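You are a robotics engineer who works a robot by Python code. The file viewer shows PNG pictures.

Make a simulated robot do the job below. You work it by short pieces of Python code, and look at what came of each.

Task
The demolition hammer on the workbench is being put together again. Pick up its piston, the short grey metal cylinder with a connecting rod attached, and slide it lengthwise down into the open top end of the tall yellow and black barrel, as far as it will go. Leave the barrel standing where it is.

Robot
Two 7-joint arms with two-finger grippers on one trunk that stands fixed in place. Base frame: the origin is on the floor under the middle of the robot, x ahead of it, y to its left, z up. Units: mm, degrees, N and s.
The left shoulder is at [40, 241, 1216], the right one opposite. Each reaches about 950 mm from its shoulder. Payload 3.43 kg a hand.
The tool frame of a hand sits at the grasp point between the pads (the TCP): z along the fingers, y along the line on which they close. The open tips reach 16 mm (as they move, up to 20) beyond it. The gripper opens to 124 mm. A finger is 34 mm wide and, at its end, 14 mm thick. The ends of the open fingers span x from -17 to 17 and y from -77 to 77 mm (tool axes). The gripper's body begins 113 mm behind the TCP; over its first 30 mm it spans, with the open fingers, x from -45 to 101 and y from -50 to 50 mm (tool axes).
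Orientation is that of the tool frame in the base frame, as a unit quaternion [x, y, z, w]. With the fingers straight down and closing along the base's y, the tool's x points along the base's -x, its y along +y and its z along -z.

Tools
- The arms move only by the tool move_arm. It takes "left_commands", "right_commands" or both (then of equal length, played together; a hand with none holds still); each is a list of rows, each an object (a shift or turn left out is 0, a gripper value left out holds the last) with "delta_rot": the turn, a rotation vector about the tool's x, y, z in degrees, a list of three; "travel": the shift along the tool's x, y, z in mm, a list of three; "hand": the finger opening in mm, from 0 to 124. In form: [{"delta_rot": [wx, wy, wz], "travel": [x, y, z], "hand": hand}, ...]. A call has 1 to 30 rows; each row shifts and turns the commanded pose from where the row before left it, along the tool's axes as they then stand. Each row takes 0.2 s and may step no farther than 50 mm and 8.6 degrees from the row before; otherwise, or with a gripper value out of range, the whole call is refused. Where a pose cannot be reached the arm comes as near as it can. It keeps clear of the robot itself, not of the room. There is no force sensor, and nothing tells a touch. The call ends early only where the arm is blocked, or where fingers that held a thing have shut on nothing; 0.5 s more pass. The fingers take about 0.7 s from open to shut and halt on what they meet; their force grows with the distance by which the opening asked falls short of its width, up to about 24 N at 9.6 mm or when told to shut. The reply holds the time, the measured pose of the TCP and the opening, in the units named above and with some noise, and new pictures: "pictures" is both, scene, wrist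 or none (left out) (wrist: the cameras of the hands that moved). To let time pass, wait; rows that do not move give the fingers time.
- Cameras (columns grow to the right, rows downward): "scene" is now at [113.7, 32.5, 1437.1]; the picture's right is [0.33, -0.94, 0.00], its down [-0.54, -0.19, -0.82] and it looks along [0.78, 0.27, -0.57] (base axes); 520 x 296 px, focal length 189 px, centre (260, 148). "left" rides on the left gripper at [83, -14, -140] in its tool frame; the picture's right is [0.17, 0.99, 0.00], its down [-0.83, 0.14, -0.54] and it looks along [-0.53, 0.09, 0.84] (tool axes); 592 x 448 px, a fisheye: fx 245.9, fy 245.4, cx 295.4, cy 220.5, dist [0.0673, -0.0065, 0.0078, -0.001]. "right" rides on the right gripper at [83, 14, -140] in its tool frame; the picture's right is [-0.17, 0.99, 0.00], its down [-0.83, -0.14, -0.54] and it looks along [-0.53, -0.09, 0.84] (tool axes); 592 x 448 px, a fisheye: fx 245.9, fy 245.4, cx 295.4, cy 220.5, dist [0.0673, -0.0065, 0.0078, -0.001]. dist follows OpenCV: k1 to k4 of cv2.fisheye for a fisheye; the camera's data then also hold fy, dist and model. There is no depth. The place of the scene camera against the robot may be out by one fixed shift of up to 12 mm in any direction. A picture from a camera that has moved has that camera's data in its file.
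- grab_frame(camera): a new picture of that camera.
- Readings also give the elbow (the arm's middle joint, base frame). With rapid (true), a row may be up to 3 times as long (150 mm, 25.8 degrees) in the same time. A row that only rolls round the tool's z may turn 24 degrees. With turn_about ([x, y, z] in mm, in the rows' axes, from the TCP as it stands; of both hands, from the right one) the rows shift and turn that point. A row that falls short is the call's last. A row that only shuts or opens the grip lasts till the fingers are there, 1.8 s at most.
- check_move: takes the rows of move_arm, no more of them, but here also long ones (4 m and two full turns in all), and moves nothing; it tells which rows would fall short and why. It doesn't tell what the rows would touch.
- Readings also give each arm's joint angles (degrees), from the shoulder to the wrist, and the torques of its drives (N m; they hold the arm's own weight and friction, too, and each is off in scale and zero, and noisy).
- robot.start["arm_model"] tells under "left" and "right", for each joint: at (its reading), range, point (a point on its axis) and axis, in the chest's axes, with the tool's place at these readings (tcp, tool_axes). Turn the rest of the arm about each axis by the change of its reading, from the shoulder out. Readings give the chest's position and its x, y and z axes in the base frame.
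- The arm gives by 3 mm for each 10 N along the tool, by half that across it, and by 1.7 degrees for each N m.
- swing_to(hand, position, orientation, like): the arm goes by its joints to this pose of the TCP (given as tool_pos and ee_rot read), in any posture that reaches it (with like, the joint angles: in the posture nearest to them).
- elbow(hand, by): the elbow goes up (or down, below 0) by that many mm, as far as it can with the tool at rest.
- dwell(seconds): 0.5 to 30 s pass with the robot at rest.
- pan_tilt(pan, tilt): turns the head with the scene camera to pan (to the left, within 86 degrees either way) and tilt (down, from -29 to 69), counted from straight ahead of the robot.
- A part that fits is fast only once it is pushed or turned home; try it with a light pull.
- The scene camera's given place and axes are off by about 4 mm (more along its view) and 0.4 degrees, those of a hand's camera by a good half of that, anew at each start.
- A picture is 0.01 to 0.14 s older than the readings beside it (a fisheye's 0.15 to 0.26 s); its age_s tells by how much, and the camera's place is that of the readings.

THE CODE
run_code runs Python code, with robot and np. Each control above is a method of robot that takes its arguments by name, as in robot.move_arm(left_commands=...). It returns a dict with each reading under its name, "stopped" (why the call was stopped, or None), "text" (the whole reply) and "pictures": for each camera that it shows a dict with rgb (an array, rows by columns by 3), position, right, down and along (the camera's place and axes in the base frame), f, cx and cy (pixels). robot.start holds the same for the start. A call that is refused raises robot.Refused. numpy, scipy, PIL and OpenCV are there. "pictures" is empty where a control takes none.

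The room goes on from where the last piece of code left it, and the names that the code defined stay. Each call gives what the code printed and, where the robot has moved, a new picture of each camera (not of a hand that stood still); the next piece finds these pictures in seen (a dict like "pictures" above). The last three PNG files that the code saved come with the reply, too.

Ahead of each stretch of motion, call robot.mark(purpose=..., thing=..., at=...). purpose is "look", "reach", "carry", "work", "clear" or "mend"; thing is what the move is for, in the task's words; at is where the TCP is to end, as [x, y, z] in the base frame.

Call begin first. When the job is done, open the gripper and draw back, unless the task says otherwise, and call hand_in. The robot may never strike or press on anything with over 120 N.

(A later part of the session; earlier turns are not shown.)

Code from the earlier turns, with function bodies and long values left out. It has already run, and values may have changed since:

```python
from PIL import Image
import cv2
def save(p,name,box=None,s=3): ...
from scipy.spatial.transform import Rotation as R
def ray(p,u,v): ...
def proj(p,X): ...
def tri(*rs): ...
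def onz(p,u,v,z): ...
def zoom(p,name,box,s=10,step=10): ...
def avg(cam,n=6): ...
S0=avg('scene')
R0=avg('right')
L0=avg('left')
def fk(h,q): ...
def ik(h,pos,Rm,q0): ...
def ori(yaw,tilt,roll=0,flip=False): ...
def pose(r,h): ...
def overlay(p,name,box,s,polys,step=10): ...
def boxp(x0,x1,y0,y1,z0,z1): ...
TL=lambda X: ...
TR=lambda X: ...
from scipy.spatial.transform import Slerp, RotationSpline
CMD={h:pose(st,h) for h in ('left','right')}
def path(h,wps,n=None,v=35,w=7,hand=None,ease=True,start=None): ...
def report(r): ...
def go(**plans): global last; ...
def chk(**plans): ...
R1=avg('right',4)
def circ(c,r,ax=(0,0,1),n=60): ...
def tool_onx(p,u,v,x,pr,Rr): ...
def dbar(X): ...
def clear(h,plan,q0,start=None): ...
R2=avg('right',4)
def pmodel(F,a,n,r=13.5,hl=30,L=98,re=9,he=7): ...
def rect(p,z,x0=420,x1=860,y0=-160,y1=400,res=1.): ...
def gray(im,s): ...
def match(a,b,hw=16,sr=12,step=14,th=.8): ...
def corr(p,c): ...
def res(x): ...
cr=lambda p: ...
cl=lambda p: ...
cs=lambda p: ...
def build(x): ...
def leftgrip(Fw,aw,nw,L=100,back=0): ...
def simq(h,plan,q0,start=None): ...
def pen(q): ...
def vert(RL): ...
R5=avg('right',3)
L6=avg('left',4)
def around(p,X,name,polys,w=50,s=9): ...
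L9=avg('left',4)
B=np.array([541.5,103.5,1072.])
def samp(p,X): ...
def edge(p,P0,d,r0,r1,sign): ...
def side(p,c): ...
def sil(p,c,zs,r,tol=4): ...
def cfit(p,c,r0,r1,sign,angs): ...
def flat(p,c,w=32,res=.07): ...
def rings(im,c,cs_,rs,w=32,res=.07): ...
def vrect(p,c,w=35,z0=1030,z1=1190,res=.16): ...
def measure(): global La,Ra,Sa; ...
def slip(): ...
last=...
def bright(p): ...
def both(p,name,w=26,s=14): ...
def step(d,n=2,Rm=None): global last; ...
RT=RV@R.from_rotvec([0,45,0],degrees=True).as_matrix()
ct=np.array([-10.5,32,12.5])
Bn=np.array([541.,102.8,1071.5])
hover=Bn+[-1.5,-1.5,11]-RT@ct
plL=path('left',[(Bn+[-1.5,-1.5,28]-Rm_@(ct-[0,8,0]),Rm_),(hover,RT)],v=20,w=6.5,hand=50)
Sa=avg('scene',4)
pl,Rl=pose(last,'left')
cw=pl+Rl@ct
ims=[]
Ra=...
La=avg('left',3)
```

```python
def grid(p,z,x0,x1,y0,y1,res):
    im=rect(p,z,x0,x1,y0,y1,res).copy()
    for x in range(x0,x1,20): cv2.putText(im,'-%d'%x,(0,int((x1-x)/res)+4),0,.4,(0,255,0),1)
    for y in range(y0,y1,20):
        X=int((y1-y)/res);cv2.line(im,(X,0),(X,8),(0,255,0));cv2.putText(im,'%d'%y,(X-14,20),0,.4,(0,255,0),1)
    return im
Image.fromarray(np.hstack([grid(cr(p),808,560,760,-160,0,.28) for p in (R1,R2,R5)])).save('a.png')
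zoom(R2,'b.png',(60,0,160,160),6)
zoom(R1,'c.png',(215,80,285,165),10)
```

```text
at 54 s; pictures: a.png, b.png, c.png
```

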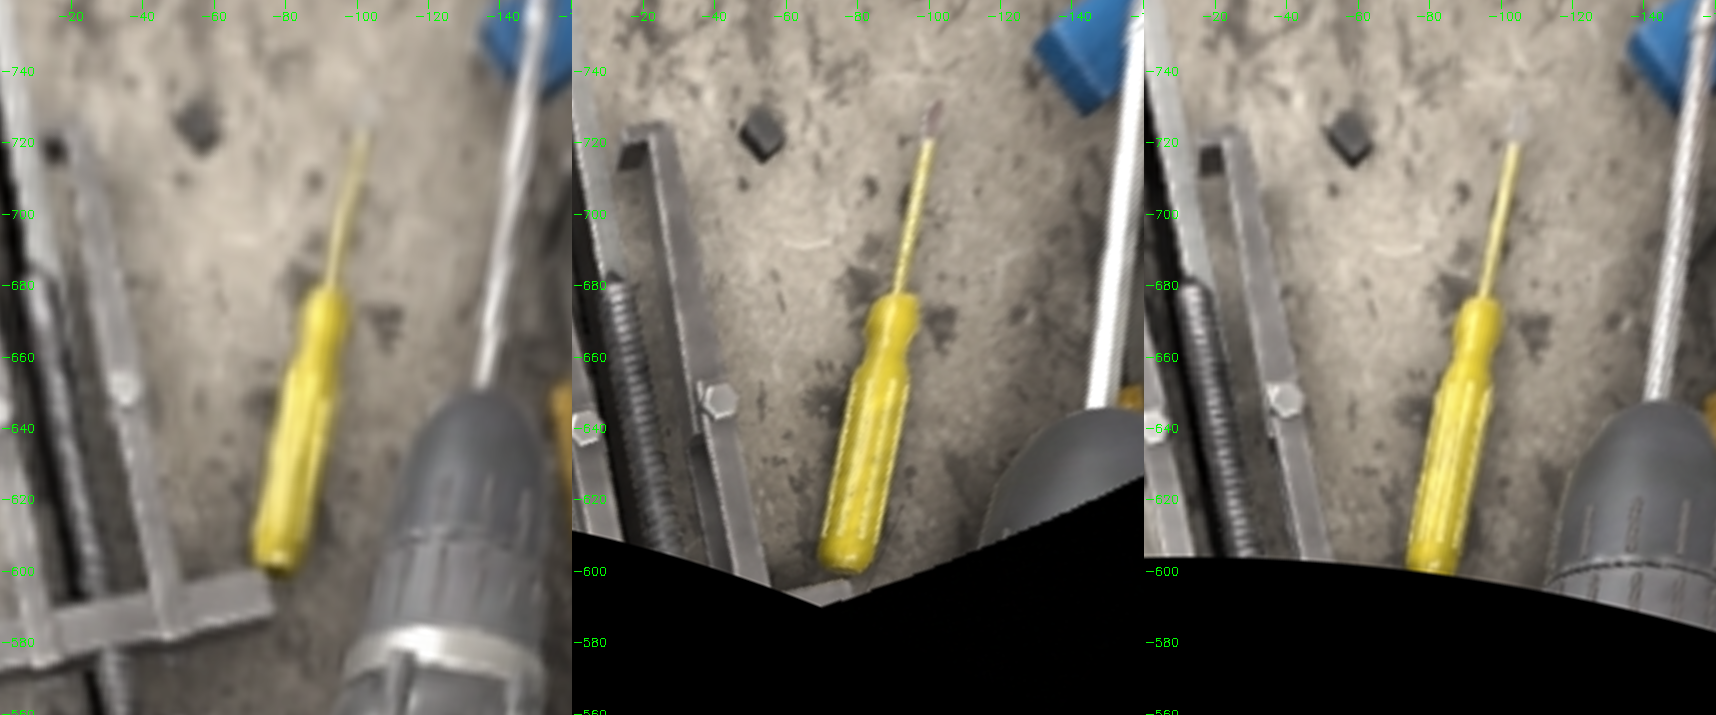

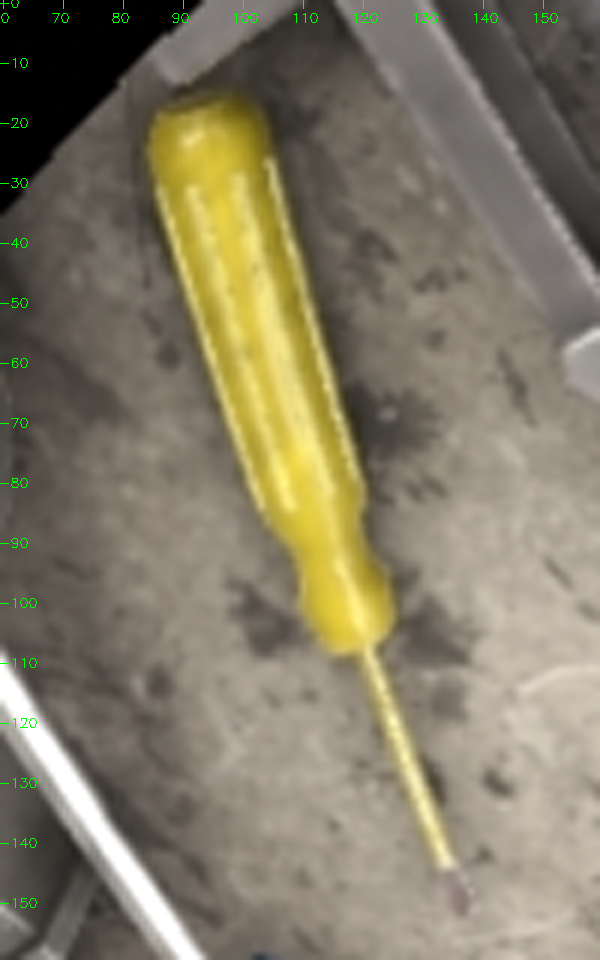

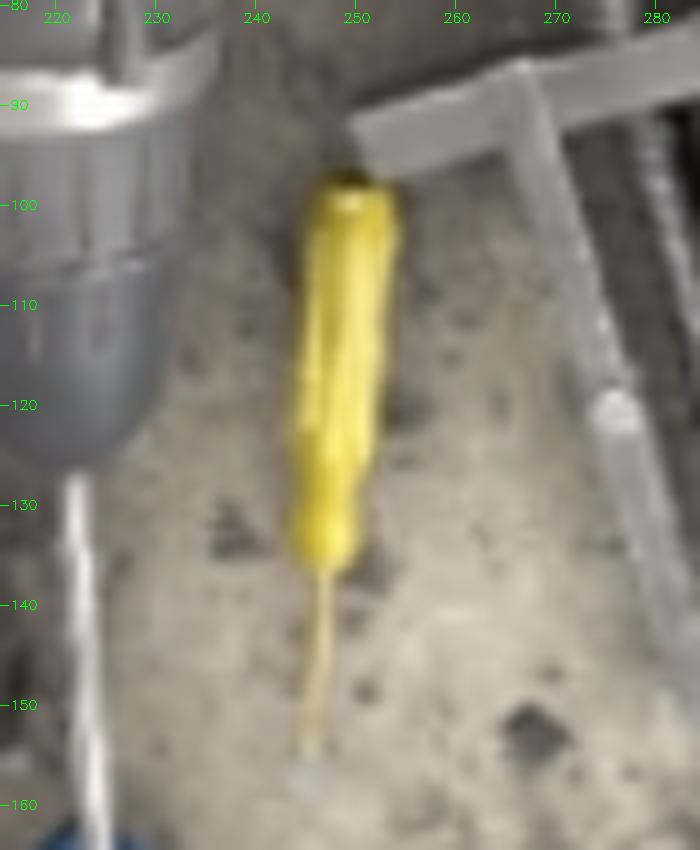

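```python
Image.fromarray(np.hstack([grid(p,815,300,620,-160,100,.4) for p in (cr(R1),cr(R0),cl(L0))])).save('a.png')
zoom(R1,'b.png',(200,0,360,110),8)
Image.fromarray(np.hstack([grid(p,815,300,620,-160,100,.4) for p in (cl(L6),cl(L9),cs(S0))])).save('c.png')
```

```text
at 54 s; pictures: a.png, b.png, c.png
```

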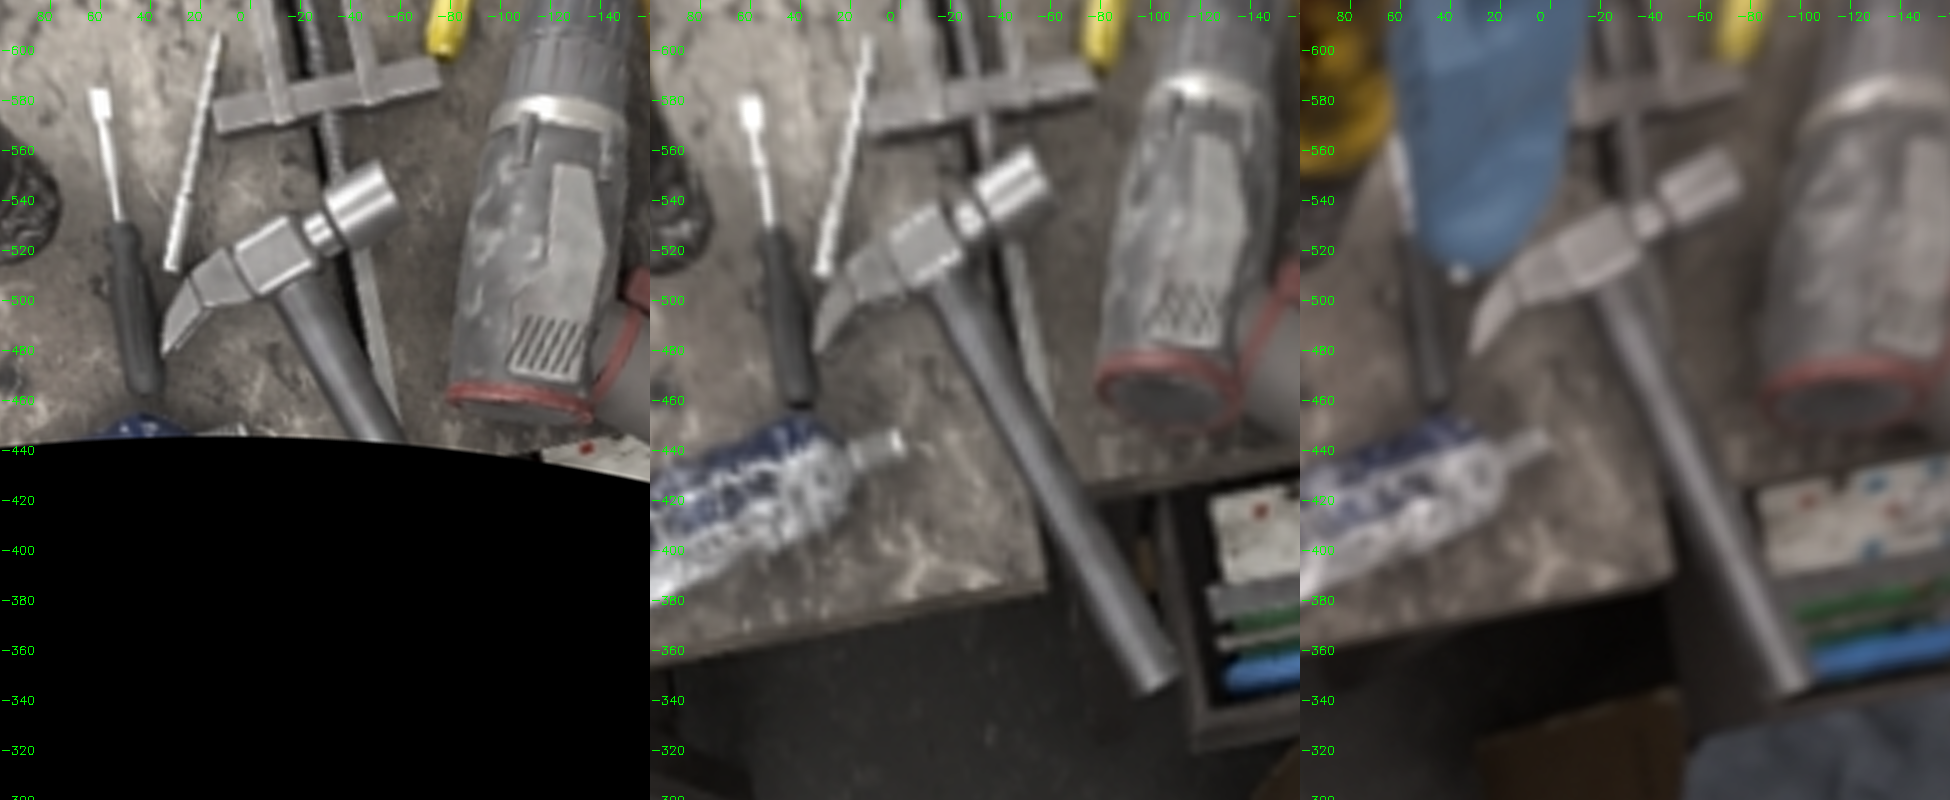

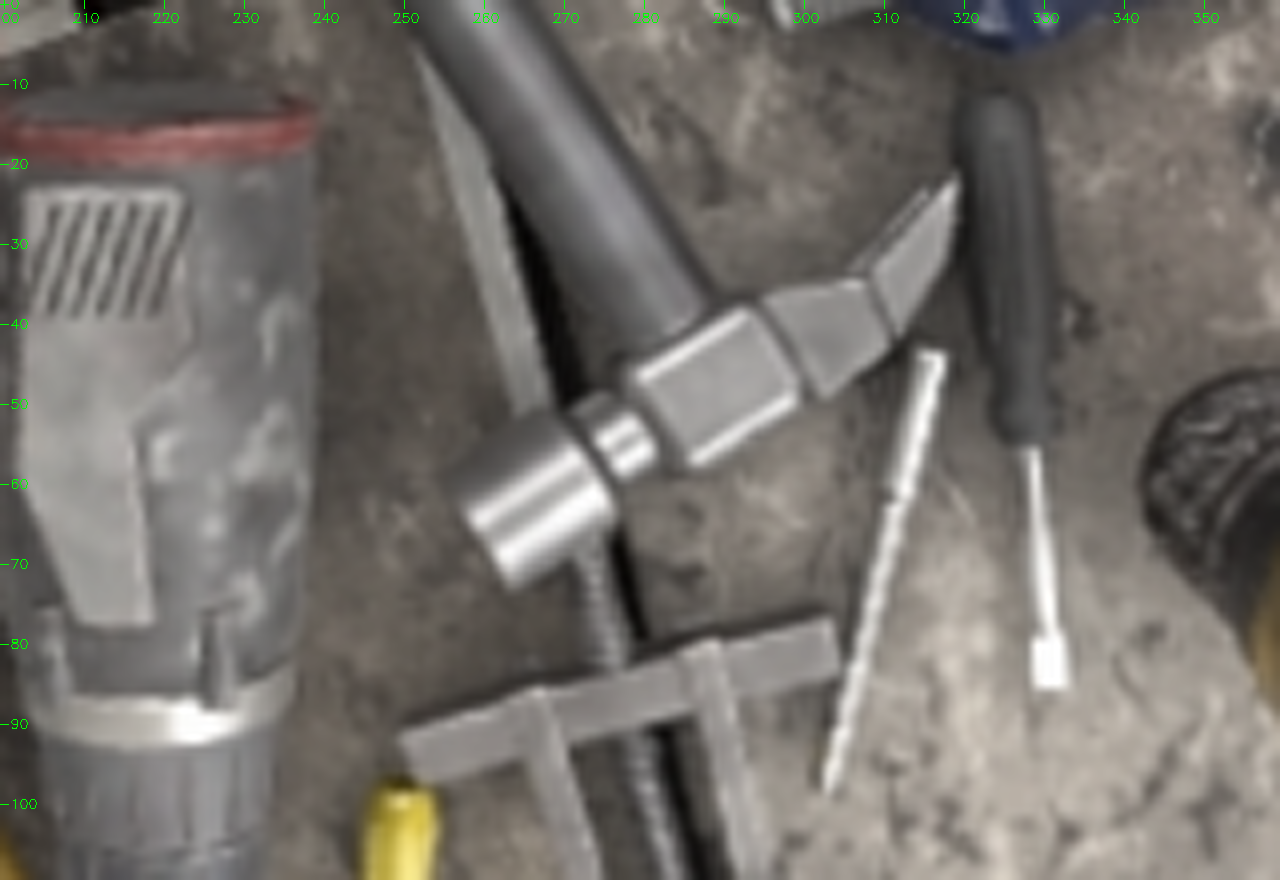

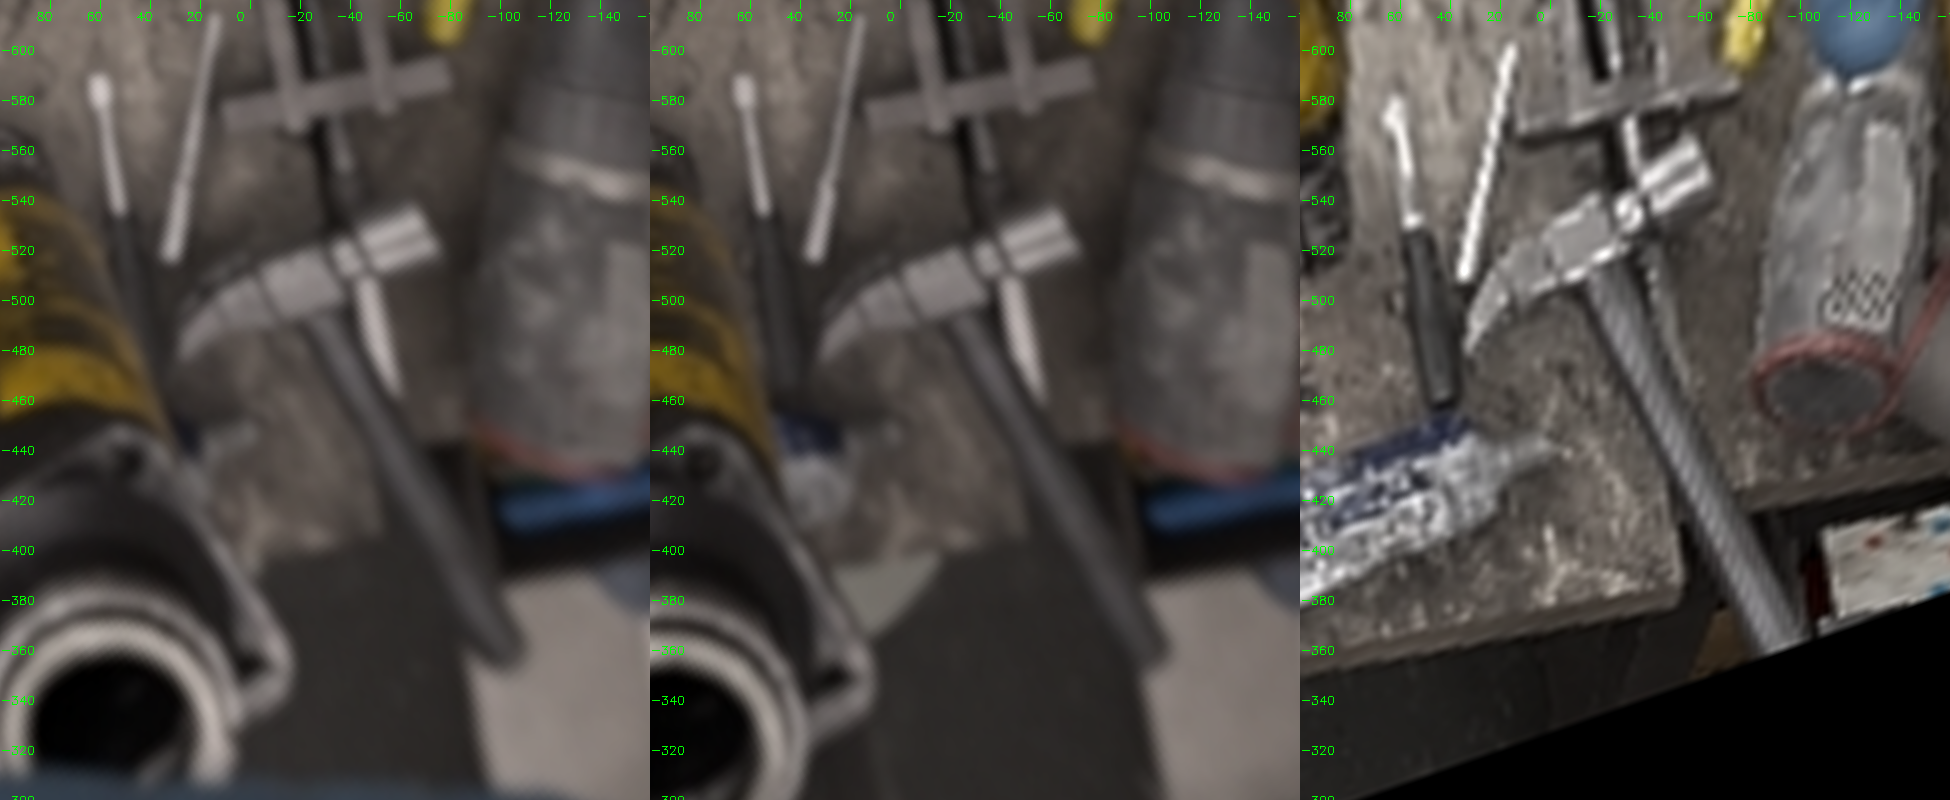

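```python
def gray_(p,px,py,off):  # pixel in the flattened picture -> ray
    X=np.array([620-py*.4,100-(px-off)*.4,815]);d=X-p['position'];return np.array(p['position']),d/np.linalg.norm(d)
a1,a0,l0,l6,l9,s0=cr(R1),cr(R0),cl(L0),cl(L6),cl(L9),cs(S0)
print('block top',tri(gray_(a1,272,254,0),gray_(a0,925,243,650),gray_(l0,1598,248,1300),gray_(l6,303,280,0),gray_(l9,942,280,650)))
print('face',tri(gray_(a1,388,184,0),gray_(a0,1041,166,650),gray_(l0,1733,166,1300),gray_(l6,430,228,0),gray_(l9,1070,228,650)))
print('claw',tri(gray_(a1,164,352,0),gray_(a0,816,350,650),gray_(l0,1474,350,1300),gray_(l6,182,360,0),gray_(l9,824,360,650)))
HB,e=tri(gray_(a0,1157,680,650),gray_(l0,1800,686,1300),gray_(l6,508,660,0),gray_(l9,1155,660,650));print('butt',HB,e)
HN,e=tri(gray_(a1,294,286,0),gray_(a0,946,275,650),gray_(l0,1610,284,1300),gray_(l6,322,315,0),gray_(l9,963,315,650));print('neck',HN,e)
print('screw end',tri(gray_(a1,384,395,0),gray_(a0,1038,395,650),gray_(l6,396,395,0),gray_(l9,1039,395,650)))
ha=(HN-HB);print(np.linalg.norm(ha),np.degrees(np.arctan2(ha[1],ha[0])),np.degrees(np.arcsin(ha[2]/np.linalg.norm(ha))))
qR=np.array(last['right_joint angles'])
Gh=np.array([480,-38,835.]);RGh=ori(27,3,0)
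p1=path('right',[([470,-60,1000],ori(27,15)),(Gh,RGh)])
Q,e=simq('right',p1,qR);print(e,Q[-1].round(),fk('right',Q[-1])[2][[3,5]])
for yw in (10,27,45,60,90):
    p2=path('right',[([480,-50,1000],ori(27,15)),([510,-30,1200],ori((27+yw)/2,60)),([541,103,1235],ori(yw,84))],start=p1[1])
    Q2,e2=simq('right',p2,Q[-1],start=p1[1])
    p3=path('right',[([541,103,1100],ori(yw,84))],start=p2[1]);Q3,e3=simq('right',p3,Q2[-1],start=p2[1])
    print(yw,round(e2,1),Q2[-1].round(),round(e3,1),Q3[-1].round(),fk('right',Q3[-1])[2][3].round())
```

```text
block top (array([514.44, -12.85, 830.77]), [2.1, 0.4, 1.2, 3.0, 0.7])
face (array([538.69, -58.07, 841.49]), [2.9, 0.7, 1.2, 2.3, 0.7])
claw (array([478.29,  31.46, 820.53]), [1.6, 1.1, 0.8, 3.0, 0.5])
butt [ 348.88 -105.38  806.46] [2.5, 2.2, 2.2, 0.8]
neck [501.46 -20.31 830.31] [1.4, 0.7, 2.9, 2.9, 0.3]
screw end (array([462.24, -55.44, 816.24]), [1.9, 0.7, 2.4, 0.4])
176.318031107069 29.140548338941674 7.773741919998104
7.99553608106843e-05 [  85.   22. -106.  102. -126.   85. -150.] [[ 388.01 -353.03 1177.27]
 [ 468.6   -43.82 1079.67]]
10 0.0 [ 146.   -8. -125.  121. -164.   89.  -65.] 21.8 [ 139.  -23. -135.  118. -164.   90.  -50.] [ 272.  -78. 1450.]
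27 30.8 [ 157.   -8. -134.  124. -164.   62.  -46.] 60.5 [ 147.  -23. -138.  121. -164.   71.  -40.] [ 236.  -79. 1481.]
45 22.4 [  76.   29.  -64.  124. -164.   62. -144.] 33.9 [  39.   22.  -47.  121. -164.   50. -172.] [ 275. -358.  959.]
60 0.0 [  81.   35.  -73.  120. -151.   37. -140.] 0.0 [  60.   34.  -71.  119. -164.   30. -143.] [ 322. -422. 1066.]
90 51.9 [ 122.   26. -129.   96. -118.  -45. -110.] 0.0 [ 107.   25. -129.   95. -117.  -44. -126.] [ 373. -375. 1295.]
at 54 s; pictures: none, as the robot has not moved
```

```python
def longrows(h,wps):
    p,r=CMD[h];rows=[]
    for a_,b_ in wps:
        a_=np.array(a_,float)
        rows.append({'travel':[float(x) for x in r.T@(a_-p)],'delta_rot':[float(x) for x in np.degrees(R.from_matrix(r.T@b_).as_rotvec())]});p,r=a_,b_
    return rows
RGh=ori(29,0,0)
for yw in (0,10,29,45,55,65,75,90,100):
    w=[([470,-60,1000],ori(29,15)),(Gh,RGh),([480,-50,1000],ori(29,15)),([510,-30,1200],ori((29+yw)/2,55)),([541,103,1235],ori(yw,82)),([541,103,1100],ori(yw,82))]
    print('R',yw,robot.check_move(right_commands=longrows('right',w))['text'][:250])
qL=np.array(last['left_joint angles'])
p1=path('left',[([500,100,1180],ori(80,0)),([470,-30,1100],ori(29,0)),(Gh,RGh)])
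Q,e=simq('left',p1,qL);print(e,Q[-1].round(),fk('left',Q[-1])[2][[3,5]])
for yw in (29,10,-10,-30,-60):
    p2=path('left',[([470,-40,1000],ori(29,15)),([480,-30,1200],ori((29+yw)/2,60)),([541,103,1235],ori(yw,82))],start=p1[1])
    Q2,e2=simq('left',p2,Q[-1],start=p1[1])
    p3=path('left',[([541,103,1100],ori(yw,82))],start=p2[1]);Q3,e3=simq('left',p3,Q2[-1],start=p2[1])
    print('L',yw,round(e2,1),Q2[-1].round(),round(e3,1),Q3[-1].round(),fk('left',Q3[-1])[2][3].round())
```

```text
R 0 right hand would fall short: row 6 (row 6: the arm would meet the robot's body; short by 61.0 mm and 0.0 degrees; another posture of the arm reaches the last pose)
R 10 right hand would fall short: row 6 (row 6: the arm would meet the robot's body; short by 82.0 mm and 0.0 degrees; another posture of the arm reaches the last pose)
R 29 right hand would fall short: row 5, 6 (row 5: joint 5 at its end (1 is at the shoulder); short by 57.0 mm and 11.0 degrees; another posture of the arm reaches the last pose)
R 45 right hand would fall short: row 5, 6 (row 5: joint 5 at its end (1 is at the shoulder); short by 37.0 mm and 7.0 degrees; another posture of the arm reaches the last pose)
R 55 every row is in reach
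R 65 every row is in reach
R 75 every row is in reach
R 90 right hand would fall short: row 5, 6 (row 5: joint 7 at its end (1 is at the shoulder); short by 139.0 mm and 40.0 degrees; another posture of the arm reaches the last pose)
R 100 right hand would fall short: row 4, 5, 6 (row 4: joint 7 at its end (1 is at the shoulder); short by 35.0 mm and 10.0 degrees; another posture of the arm reaches the last pose)
0.00014145330474141308 [  82.   10. -101.   90. -126.   92.  -97.] [[ 401.19  277.26 1157.81]
 [ 480.03  -37.96 1080.  ]]
L 29 0.0 [ 143.    1. -128.  123. -156.  122.  -82.] 0.0 [ 128.   -9. -137.  122. -164.  127.  -67.] [ 336.  160. 1419.]
L 10 0.0 [ 149.    9. -134.  136. -164.  101.  -69.] 13.6 [ 140.  -15. -147.  134. -164.  102.  -43.] [ 285.  131. 1467.]
L -10 31.5 [ 160.   18. -142.  140. -164.   70.  -62.] 69.4 [ 149.  -13. -147.  138. -164.   85.  -39.] [ 246.  143. 1504.]
L -30 19.0 [  63.   54.  -47.  140. -164.   70. -146.] 23.3 [  20.   40.  -22.  137. -164.   56. -172.] [166. 466. 954.]
L -60 0.0 [ 133.   62. -133.  123. -133.  -10. -119.] 0.0 [  92.   66. -107.  122. -132.   -7. -142.] [ 214.  565. 1213.]
at 54 s; pictures: scene
```

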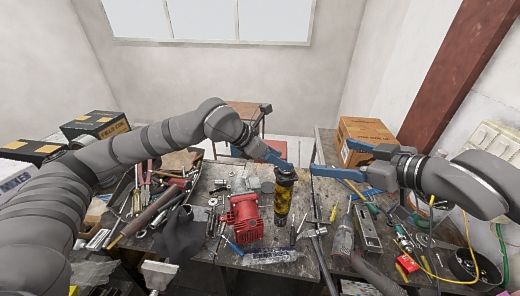

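```python
robot.mark(purpose='clear',thing='piston in the barrel',at=[500,240,1150])
pc=CMD['left'][0]
p1=path('left',[(pc+[0,0,14],RT)],n=3,ease=False)
p2=path('left',[(pc+[0,0,50],RT),([545,160,1142],RT),([500,240,1150],RT)],start=p1[1],v=28)
go(left=(p1[0]+p2[0],p2[1]))
Ra=avg('right',4);La=avg('left',6);Sa=avg('scene',4)
print(sil(cr(Ra),B,[1054,1056,1058,1060],23.5)[1][:,1].mean())
around(cl(La),Bn,'a.png',[circ(Bn,16)],45,10)
Image.fromarray(np.hstack([vrect(cr(Ra),Bn,w=40,z1=1130,res=.14),vrect(cs(Sa),Bn,w=40,z1=1130,res=.14)])).save('b.png')
```

```text
t 56.7 stopped None
left [ 499.   240.6 1151.3] err [-1.   0.6  1.3] [-0.04 -0.22  0.02] open 49.5 elbow [163.6, 587.1, 1200.9] q [73.8, 74.3, -51.3, 126.0, -107.2, 78.4, -15.3]
right [ 538.3  -19.1 1143.8] err [-1.7  0.9 -0.2] [-0.16  0.08  0.04] open 123.9 elbow [292.2, -506.8, 1215.7] q [90.0, 51.3, -85.0, 128.8, -141.7, 45.1, -155.8]
-0.018750000000000266
at 57 s; pictures: scene, left, a.png, b.png
```

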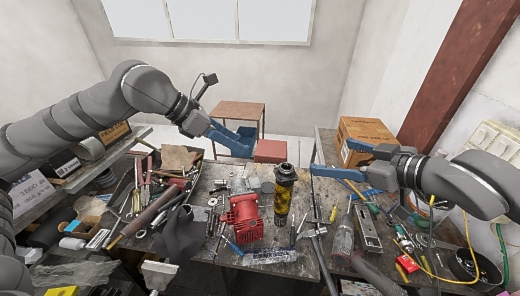

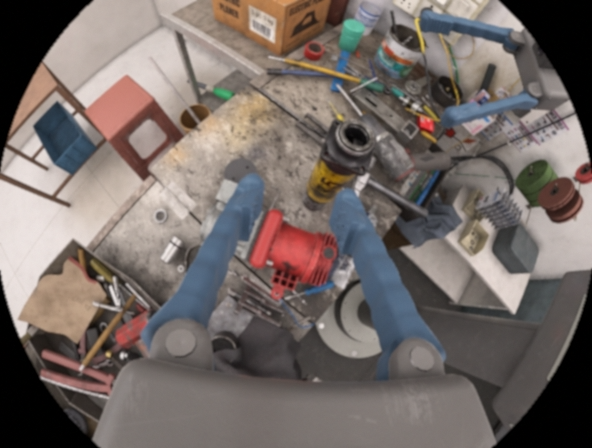

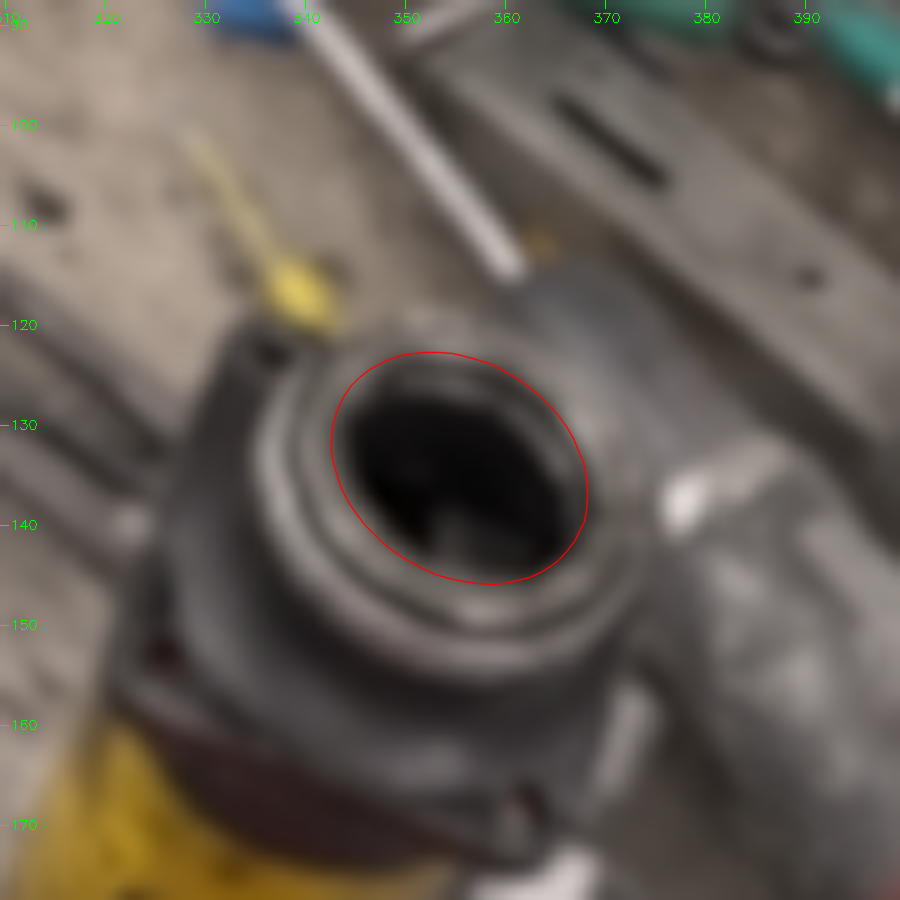

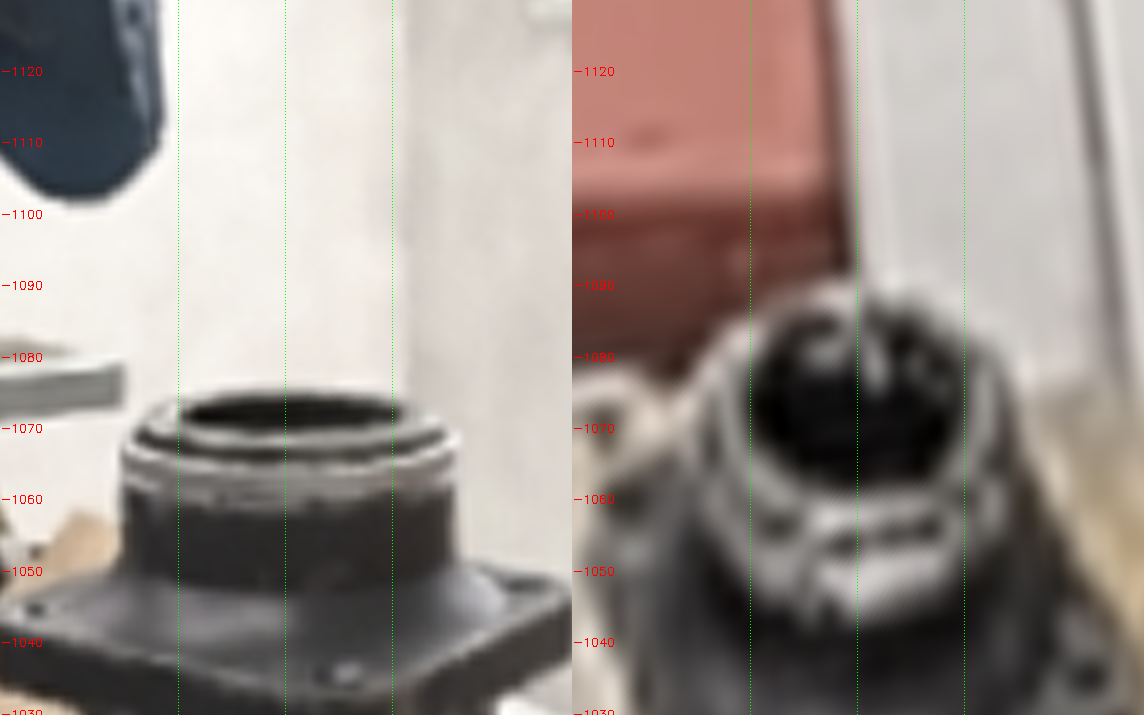

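```python
Lv0=La;Sv0=Sa
RGh=ori(29,6,0)
robot.mark(purpose='reach',thing='claw hammer, to push the piston home with its handle',at=[473,-36,834])
sl=Slerp([0,1],R.from_matrix([CMD['right'][1],RGh]))
plR=path('right',[([495,-45,1050],sl(.6).as_matrix()),([468,-40,910],RGh)],v=34,w=6.5,hand=40)
chk(right=plR)
go(right=plR)
Rh1=avg('right',4)
Image.fromarray(np.hstack([grid(p,826,400,580,-120,60,.25) for p in (cr(Rh1),cr(R1))])).save('a.png')
save(Rh1,'b.png',(180,0,430,250),4)
```

```text
every row is in reach
t 60.2 stopped None
left [ 499.1  240.7 1151.3] err [-0.9  0.7  1.3] [ 0.04 -0.14 -0.1 ] open 49.5 elbow [162.8, 585.6, 1200.8] q [73.8, 74.2, -51.3, 125.9, -107.2, 78.5, -15.3]
right [467.7 -39.  909.6] err [-0.3  1.  -0.4] [ 0.11 -0.01 -0.12] open 40.0 elbow [385.6, -372.1, 1227.6] q [93.3, 25.5, -104.1, 110.1, -122.3, 87.6, -148.9]
at 60 s; pictures: scene, right, a.png, b.png
```

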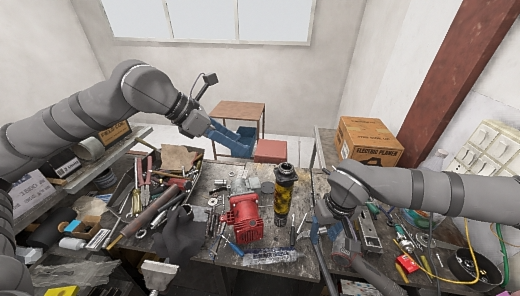

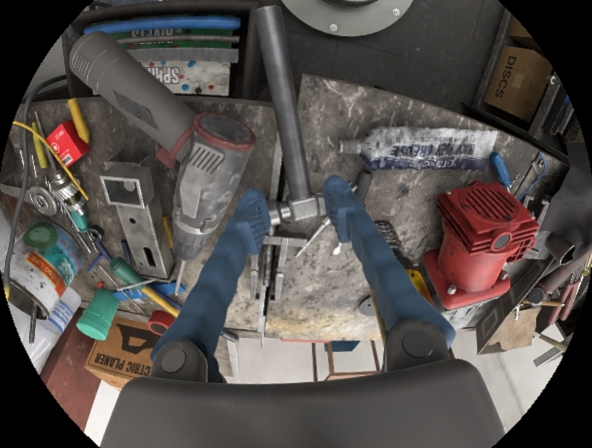

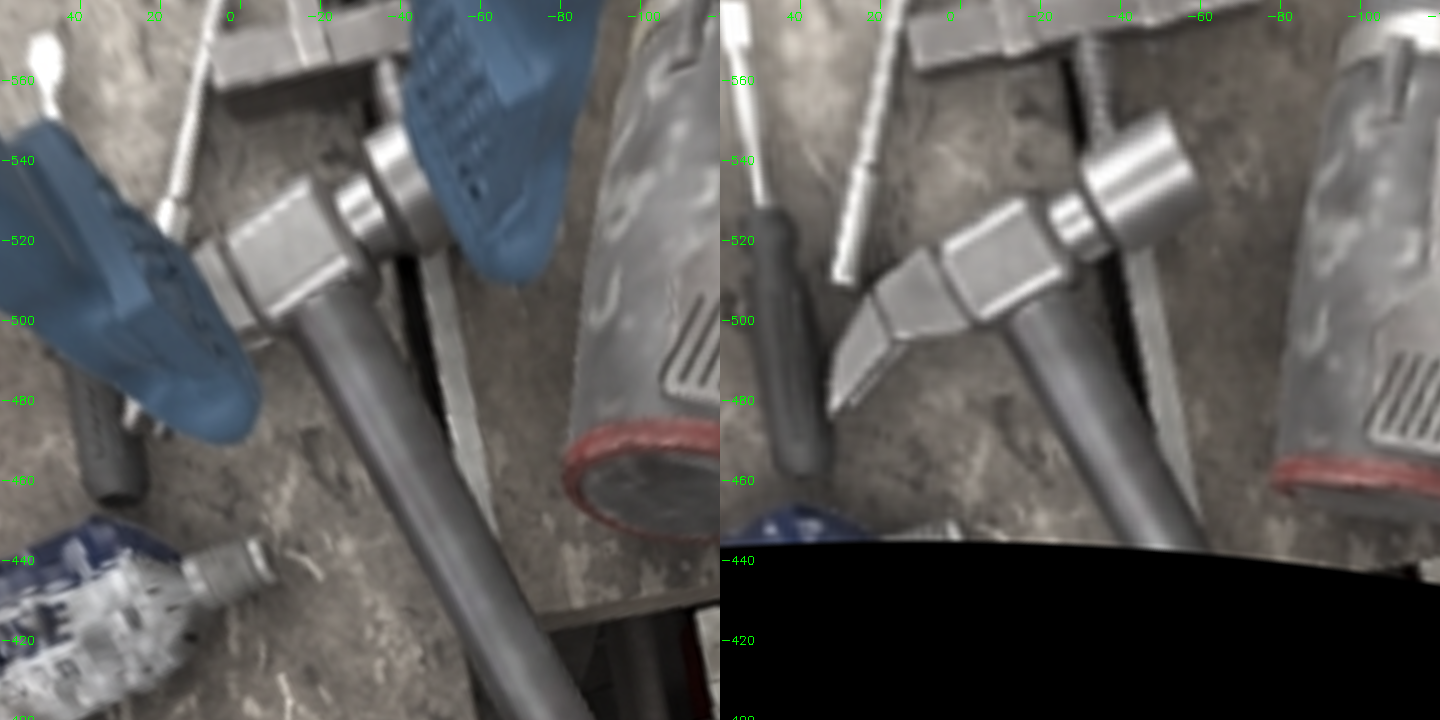

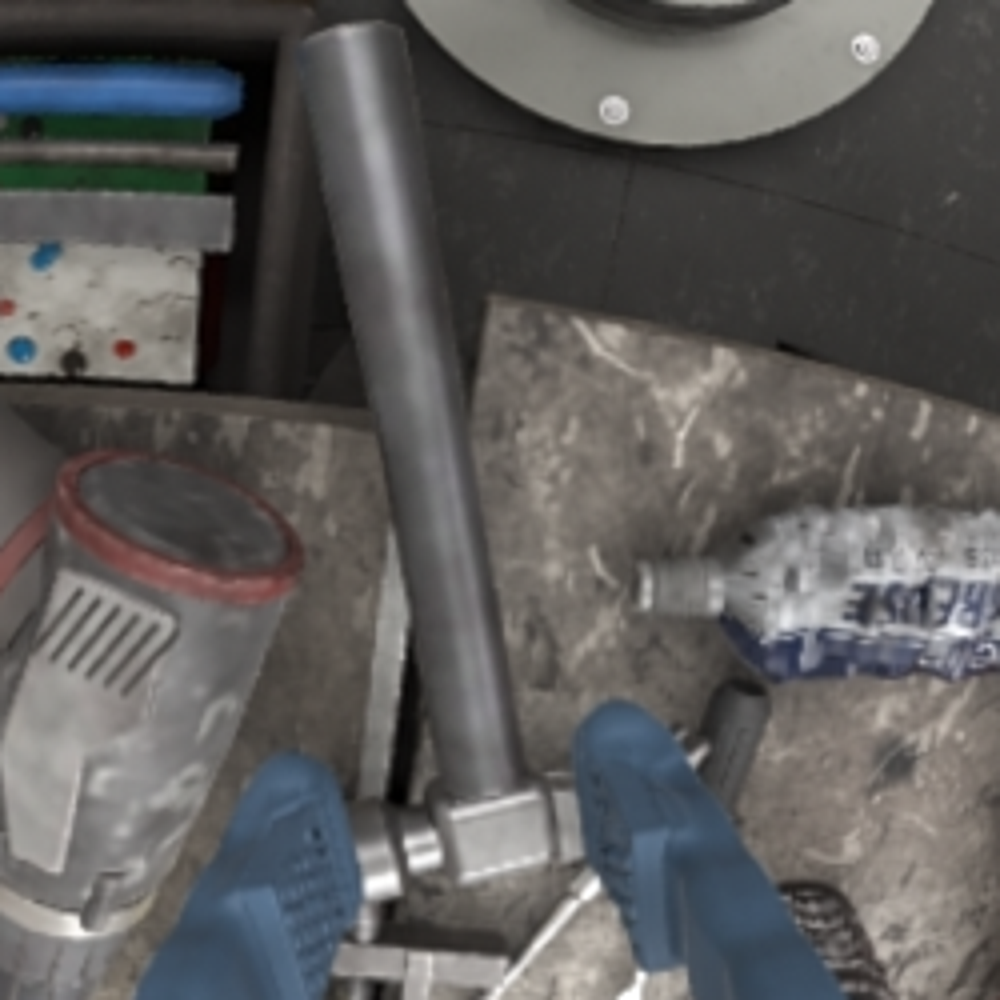

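```python
h1=cr(Rh1)
def g2(p,px,py,off):
    X=np.array([580-py*.25,60-(px-off)*.25,826]);d=X-p['position'];return np.array(p['position']),d/np.linalg.norm(d)
rb=ray(h1,268.3,9);rn=ray(h1,300.3,197)
HB,e=tri(rb,rb,rb,gray_(a0,1157,680,650),gray_(l0,1800,686,1300),gray_(l6,508,660,0),gray_(l9,1155,660,650));print('butt',HB,e)
HN,e=tri(rn,rn,rn,gray_(a1,294,286,0),gray_(l0,1610,284,1300),gray_(l6,322,315,0),gray_(l9,963,315,650));print('neck',HN,e)
print('block top',tri(g2(h1,290,250,0),g2(a1,1002,258,720),gray_(l0,1598,248,1300),gray_(l9,942,280,650)))
# axis of the handle from silhouettes' middles
def plane(r1,r2): n=np.cross(r1[1],r2[1]);n/=np.linalg.norm(n);return n,n@r1[0]
def linefit(pls,x):
    A=np.array([n[1:] for n,c in pls]);b=np.array([c-n[0]*x for n,c in pls]);s=np.linalg.lstsq(A,b,rcond=None)[0];return np.r_[x,s],(A@s-b).round(1)
pls=[plane(ray(h1,269,16),ray(h1,299.6,190))]*2+[plane(gray_(a0,1157,680,650),gray_(a0,950,285,650)),plane(gray_(l0,1800,686,1300),gray_(l0,1615,290,1300)),plane(gray_(l9,1155,660,650),gray_(l9,966,320,650)),plane(gray_(s0,1780,630,1300),gray_(s0,1607,285,1300))]
for x in (350,476,500):print(linefit(pls,x))
pls=[plane(g2(h1,434,265,0),g2(h1,470,440,0)),plane(g2(a1,1140,265,720),g2(a1,1176,440,720)),plane(gray_(l9,1012,285,650),gray_(l9,1034,375,650)),plane(gray_(l6,369,285,0),gray_(l6,391,375,0))]
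print('bar',linefit(pls,480))
Image.fromarray(np.hstack([grid(p,822,330,580,-130,60,.35) for p in (h1,cl(Lv0),cl(L9))])).save('a.png')
```

```text
butt [ 348.98 -104.81  806.82] [0.5, 0.5, 0.5, 1.9, 2.3, 2.6, 1.2]
neck [501.81 -21.17 829.83] [1.2, 1.2, 1.2, 2.1, 3.5, 2.3, 0.9]
block top (array([514.37, -12.61, 829.91]), [1.2, 1.6, 1.0, 0.2])
(array([ 350.  , -104.48,  805.02]), array([ 0.1,  0.1,  1.3,  0.1, -1.1, -0.6]))
(array([476.  , -35.74, 820.14]), array([-0.6, -0.6,  0.6, -0.1,  0.6,  0. ]))
(array([500.  , -22.64, 823.02]), array([-0.7, -0.7,  0.5, -0.1,  0.9,  0.1]))
bar (array([480.  , -53.81, 810.4 ]), array([ 1.7, -1.5, -1.5,  1.3]))
at 60 s; pictures: a.png
```

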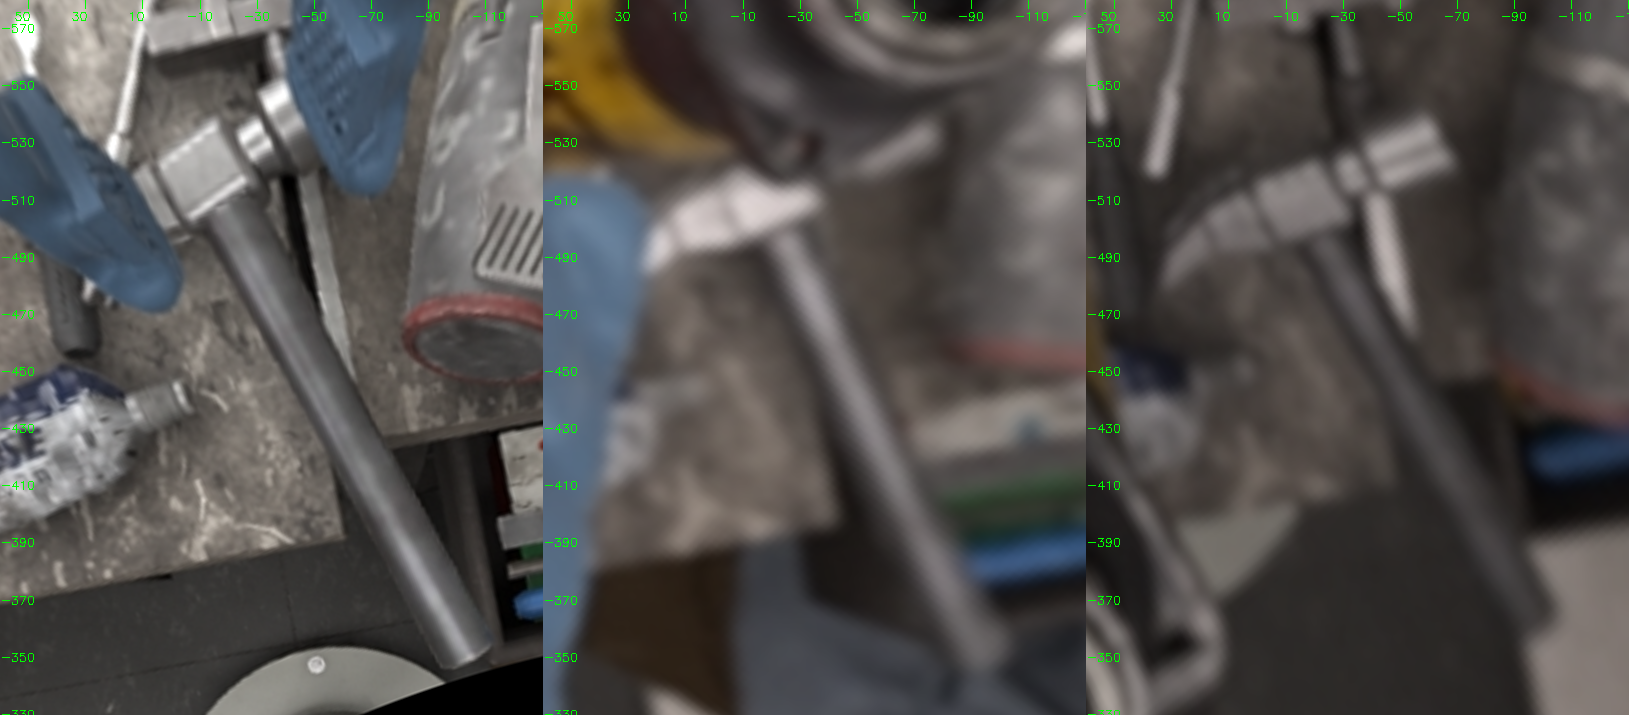

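```python
A0=np.array([476,-35.7,820.3]);hd=np.array([150,81.84,18.]);hd/=np.linalg.norm(hd)
y0=np.cross([0,0,1],hd);y0/=np.linalg.norm(y0);z0=np.cross(-hd,y0)
ro=np.radians(16);yt=np.cos(ro)*y0+np.sin(ro)*z0
RGh=np.array([-hd,yt,np.cross(-hd,yt)]).T;print(RGh)
Gh=A0-RGh[:,2]*9.5
robot.mark(purpose='reach',thing='claw hammer, to push the piston home with its handle',at=list(Gh))
go(right=path('right',[(Gh-RGh[:,2]*32,RGh),(Gh,RGh)],v=18,w=6,hand=32))
Rh2=avg('right',4);Sh2=avg('scene',4);Lh2=avg('left',4);rh2=last;print(last['right_joint torques'])
pr,Rr=pose(last,'right')
overlay(cr(Rh2),'a.png',(200,0,400,270),4,[np.array([[x,0,9.5] for x in range(-30,150,10)])@Rr.T+pr],20)
around(cs(Sh2),A0,'b.png',[],35,12)
```

```text
[[-0.87 -0.44  0.22]
 [-0.48  0.86 -0.19]
 [-0.1  -0.27 -0.96]]
t 62.0 stopped None
left [ 499.2  240.6 1151.3] err [-0.8  0.6  1.3] [ 0.04 -0.14 -0.1 ] open 49.5 elbow [162.8, 585.6, 1200.8] q [73.8, 74.2, -51.3, 126.0, -107.2, 78.5, -15.3]
right [473.5 -32.6 828.9] err [-0.41  1.26 -0.48] [ 0.24 -0.1   0.  ] open 31.9 elbow [403.9, -289.2, 1205.2] q [90.5, 11.7, -115.5, 103.6, -136.0, 92.6, -138.3]
[18.21, 0.52, 8.48, 0.09, -0.16, 0.31, 0.0]
at 62 s; pictures: scene, right, a.png, b.png
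```

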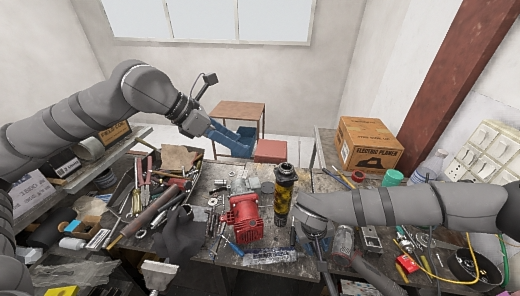

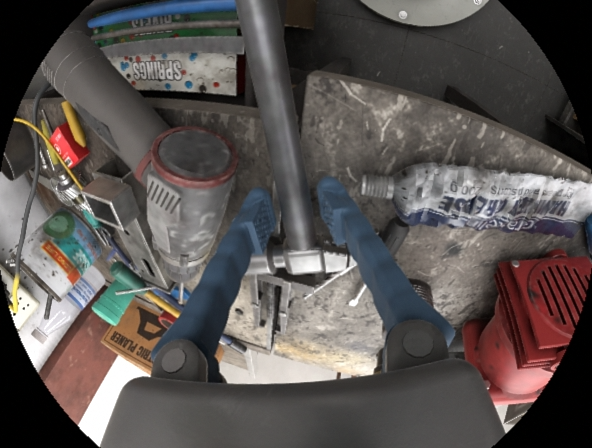

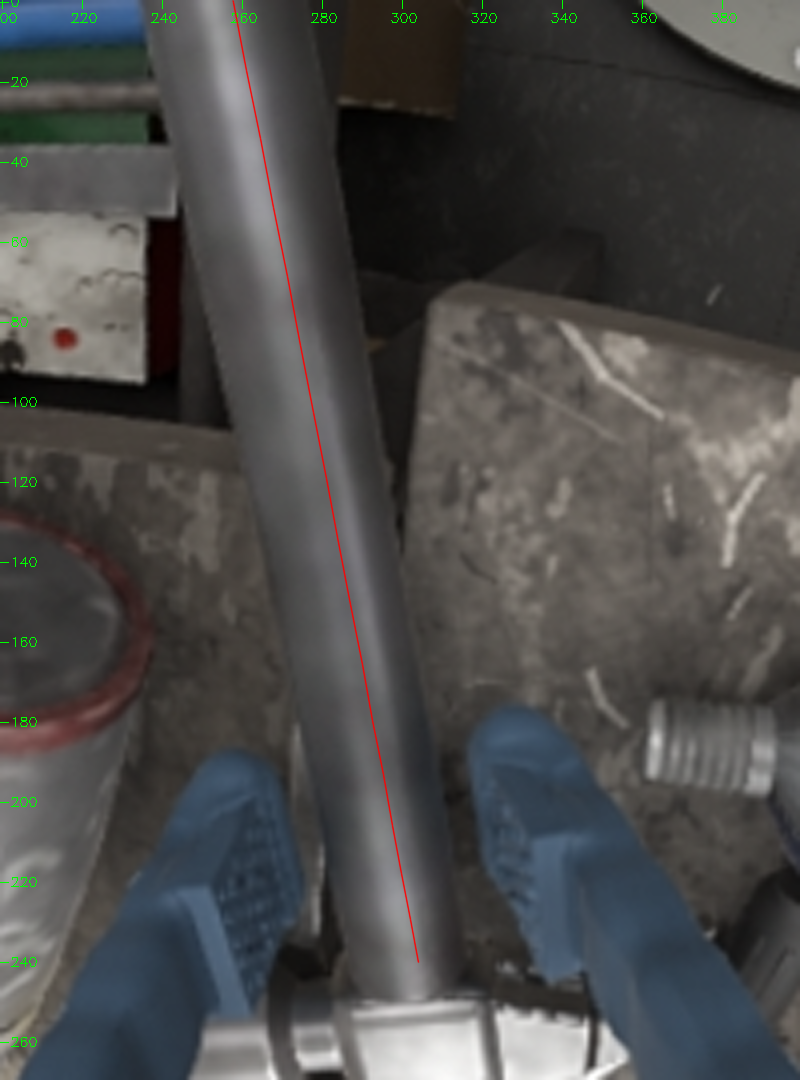

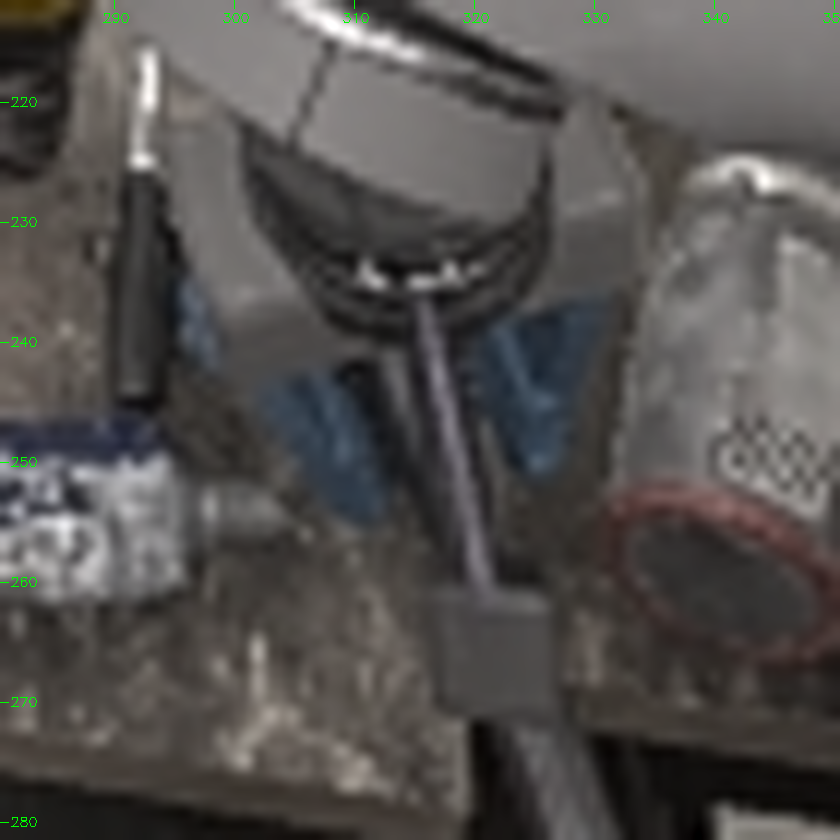

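```python
Gh2=Gh+RGh@[0,-1.2,0]
robot.mark(purpose='reach',thing='claw hammer',at=list(Gh2))
pl_=path('right',[(Gh2,RGh)],n=1,hand=25);pl_[0].append({'hand':0})
go(right=pl_);print(last['right_joint torques']);Rh3=avg('right',3);rh3=last
if last['right_opening']>12:
    robot.mark(purpose='carry',thing='claw hammer',at=[541,103,1235])
    go(right=path('right',[(Gh2+[0,0,14],RGh)],n=3,ease=False));print(last['right_joint torques'])
Rh4=avg('right',3)
Image.fromarray(np.hstack([zoom(p,'t.jpg',(210,0,390,290),3,20) for p in (Rh2,Rh3,Rh4)])).save('a.png')
```

```text
t 62.9 stopped None
left [ 499.1  240.7 1151.3] err [-0.9  0.7  1.3] [ 0.04 -0.14 -0.1 ] open 49.5 elbow [162.8, 585.6, 1200.8] q [73.8, 74.2, -51.3, 125.9, -107.2, 78.5, -15.3]
right [475.4 -33.8 826.3] err [ 0.97  1.09 -3.41] [ 0.14 -0.14 -0.12] open 22.6 elbow [405.4, -287.9, 1205.3] q [90.5, 11.8, -115.6, 103.6, -136.0, 92.6, -138.3]
[19.13, -0.45, 8.72, 0.62, -0.5, 0.31, 0.12]
t 64.2 stopped None
left [ 499.3  240.7 1151.2] err [-0.7  0.7  1.2] [ 0.04 -0.14 -0.1 ] open 49.5 elbow [162.8, 585.6, 1200.8] q [73.8, 74.2, -51.3, 125.9, -107.2, 78.5, -15.3]
right [474.9 -35.2 842.6] err [ 0.47 -0.31 -1.11] [ 0.19  0.12 -0.03] open 22.6 elbow [401.7, -294.7, 1207.7] q [91.3, 12.6, -114.0, 104.5, -135.7, 94.3, -139.7]
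[20.94, 0.19, 9.9, 0.36, -0.24, 0.43, 0.04]
at 64 s; pictures: scene, right, a.png
```

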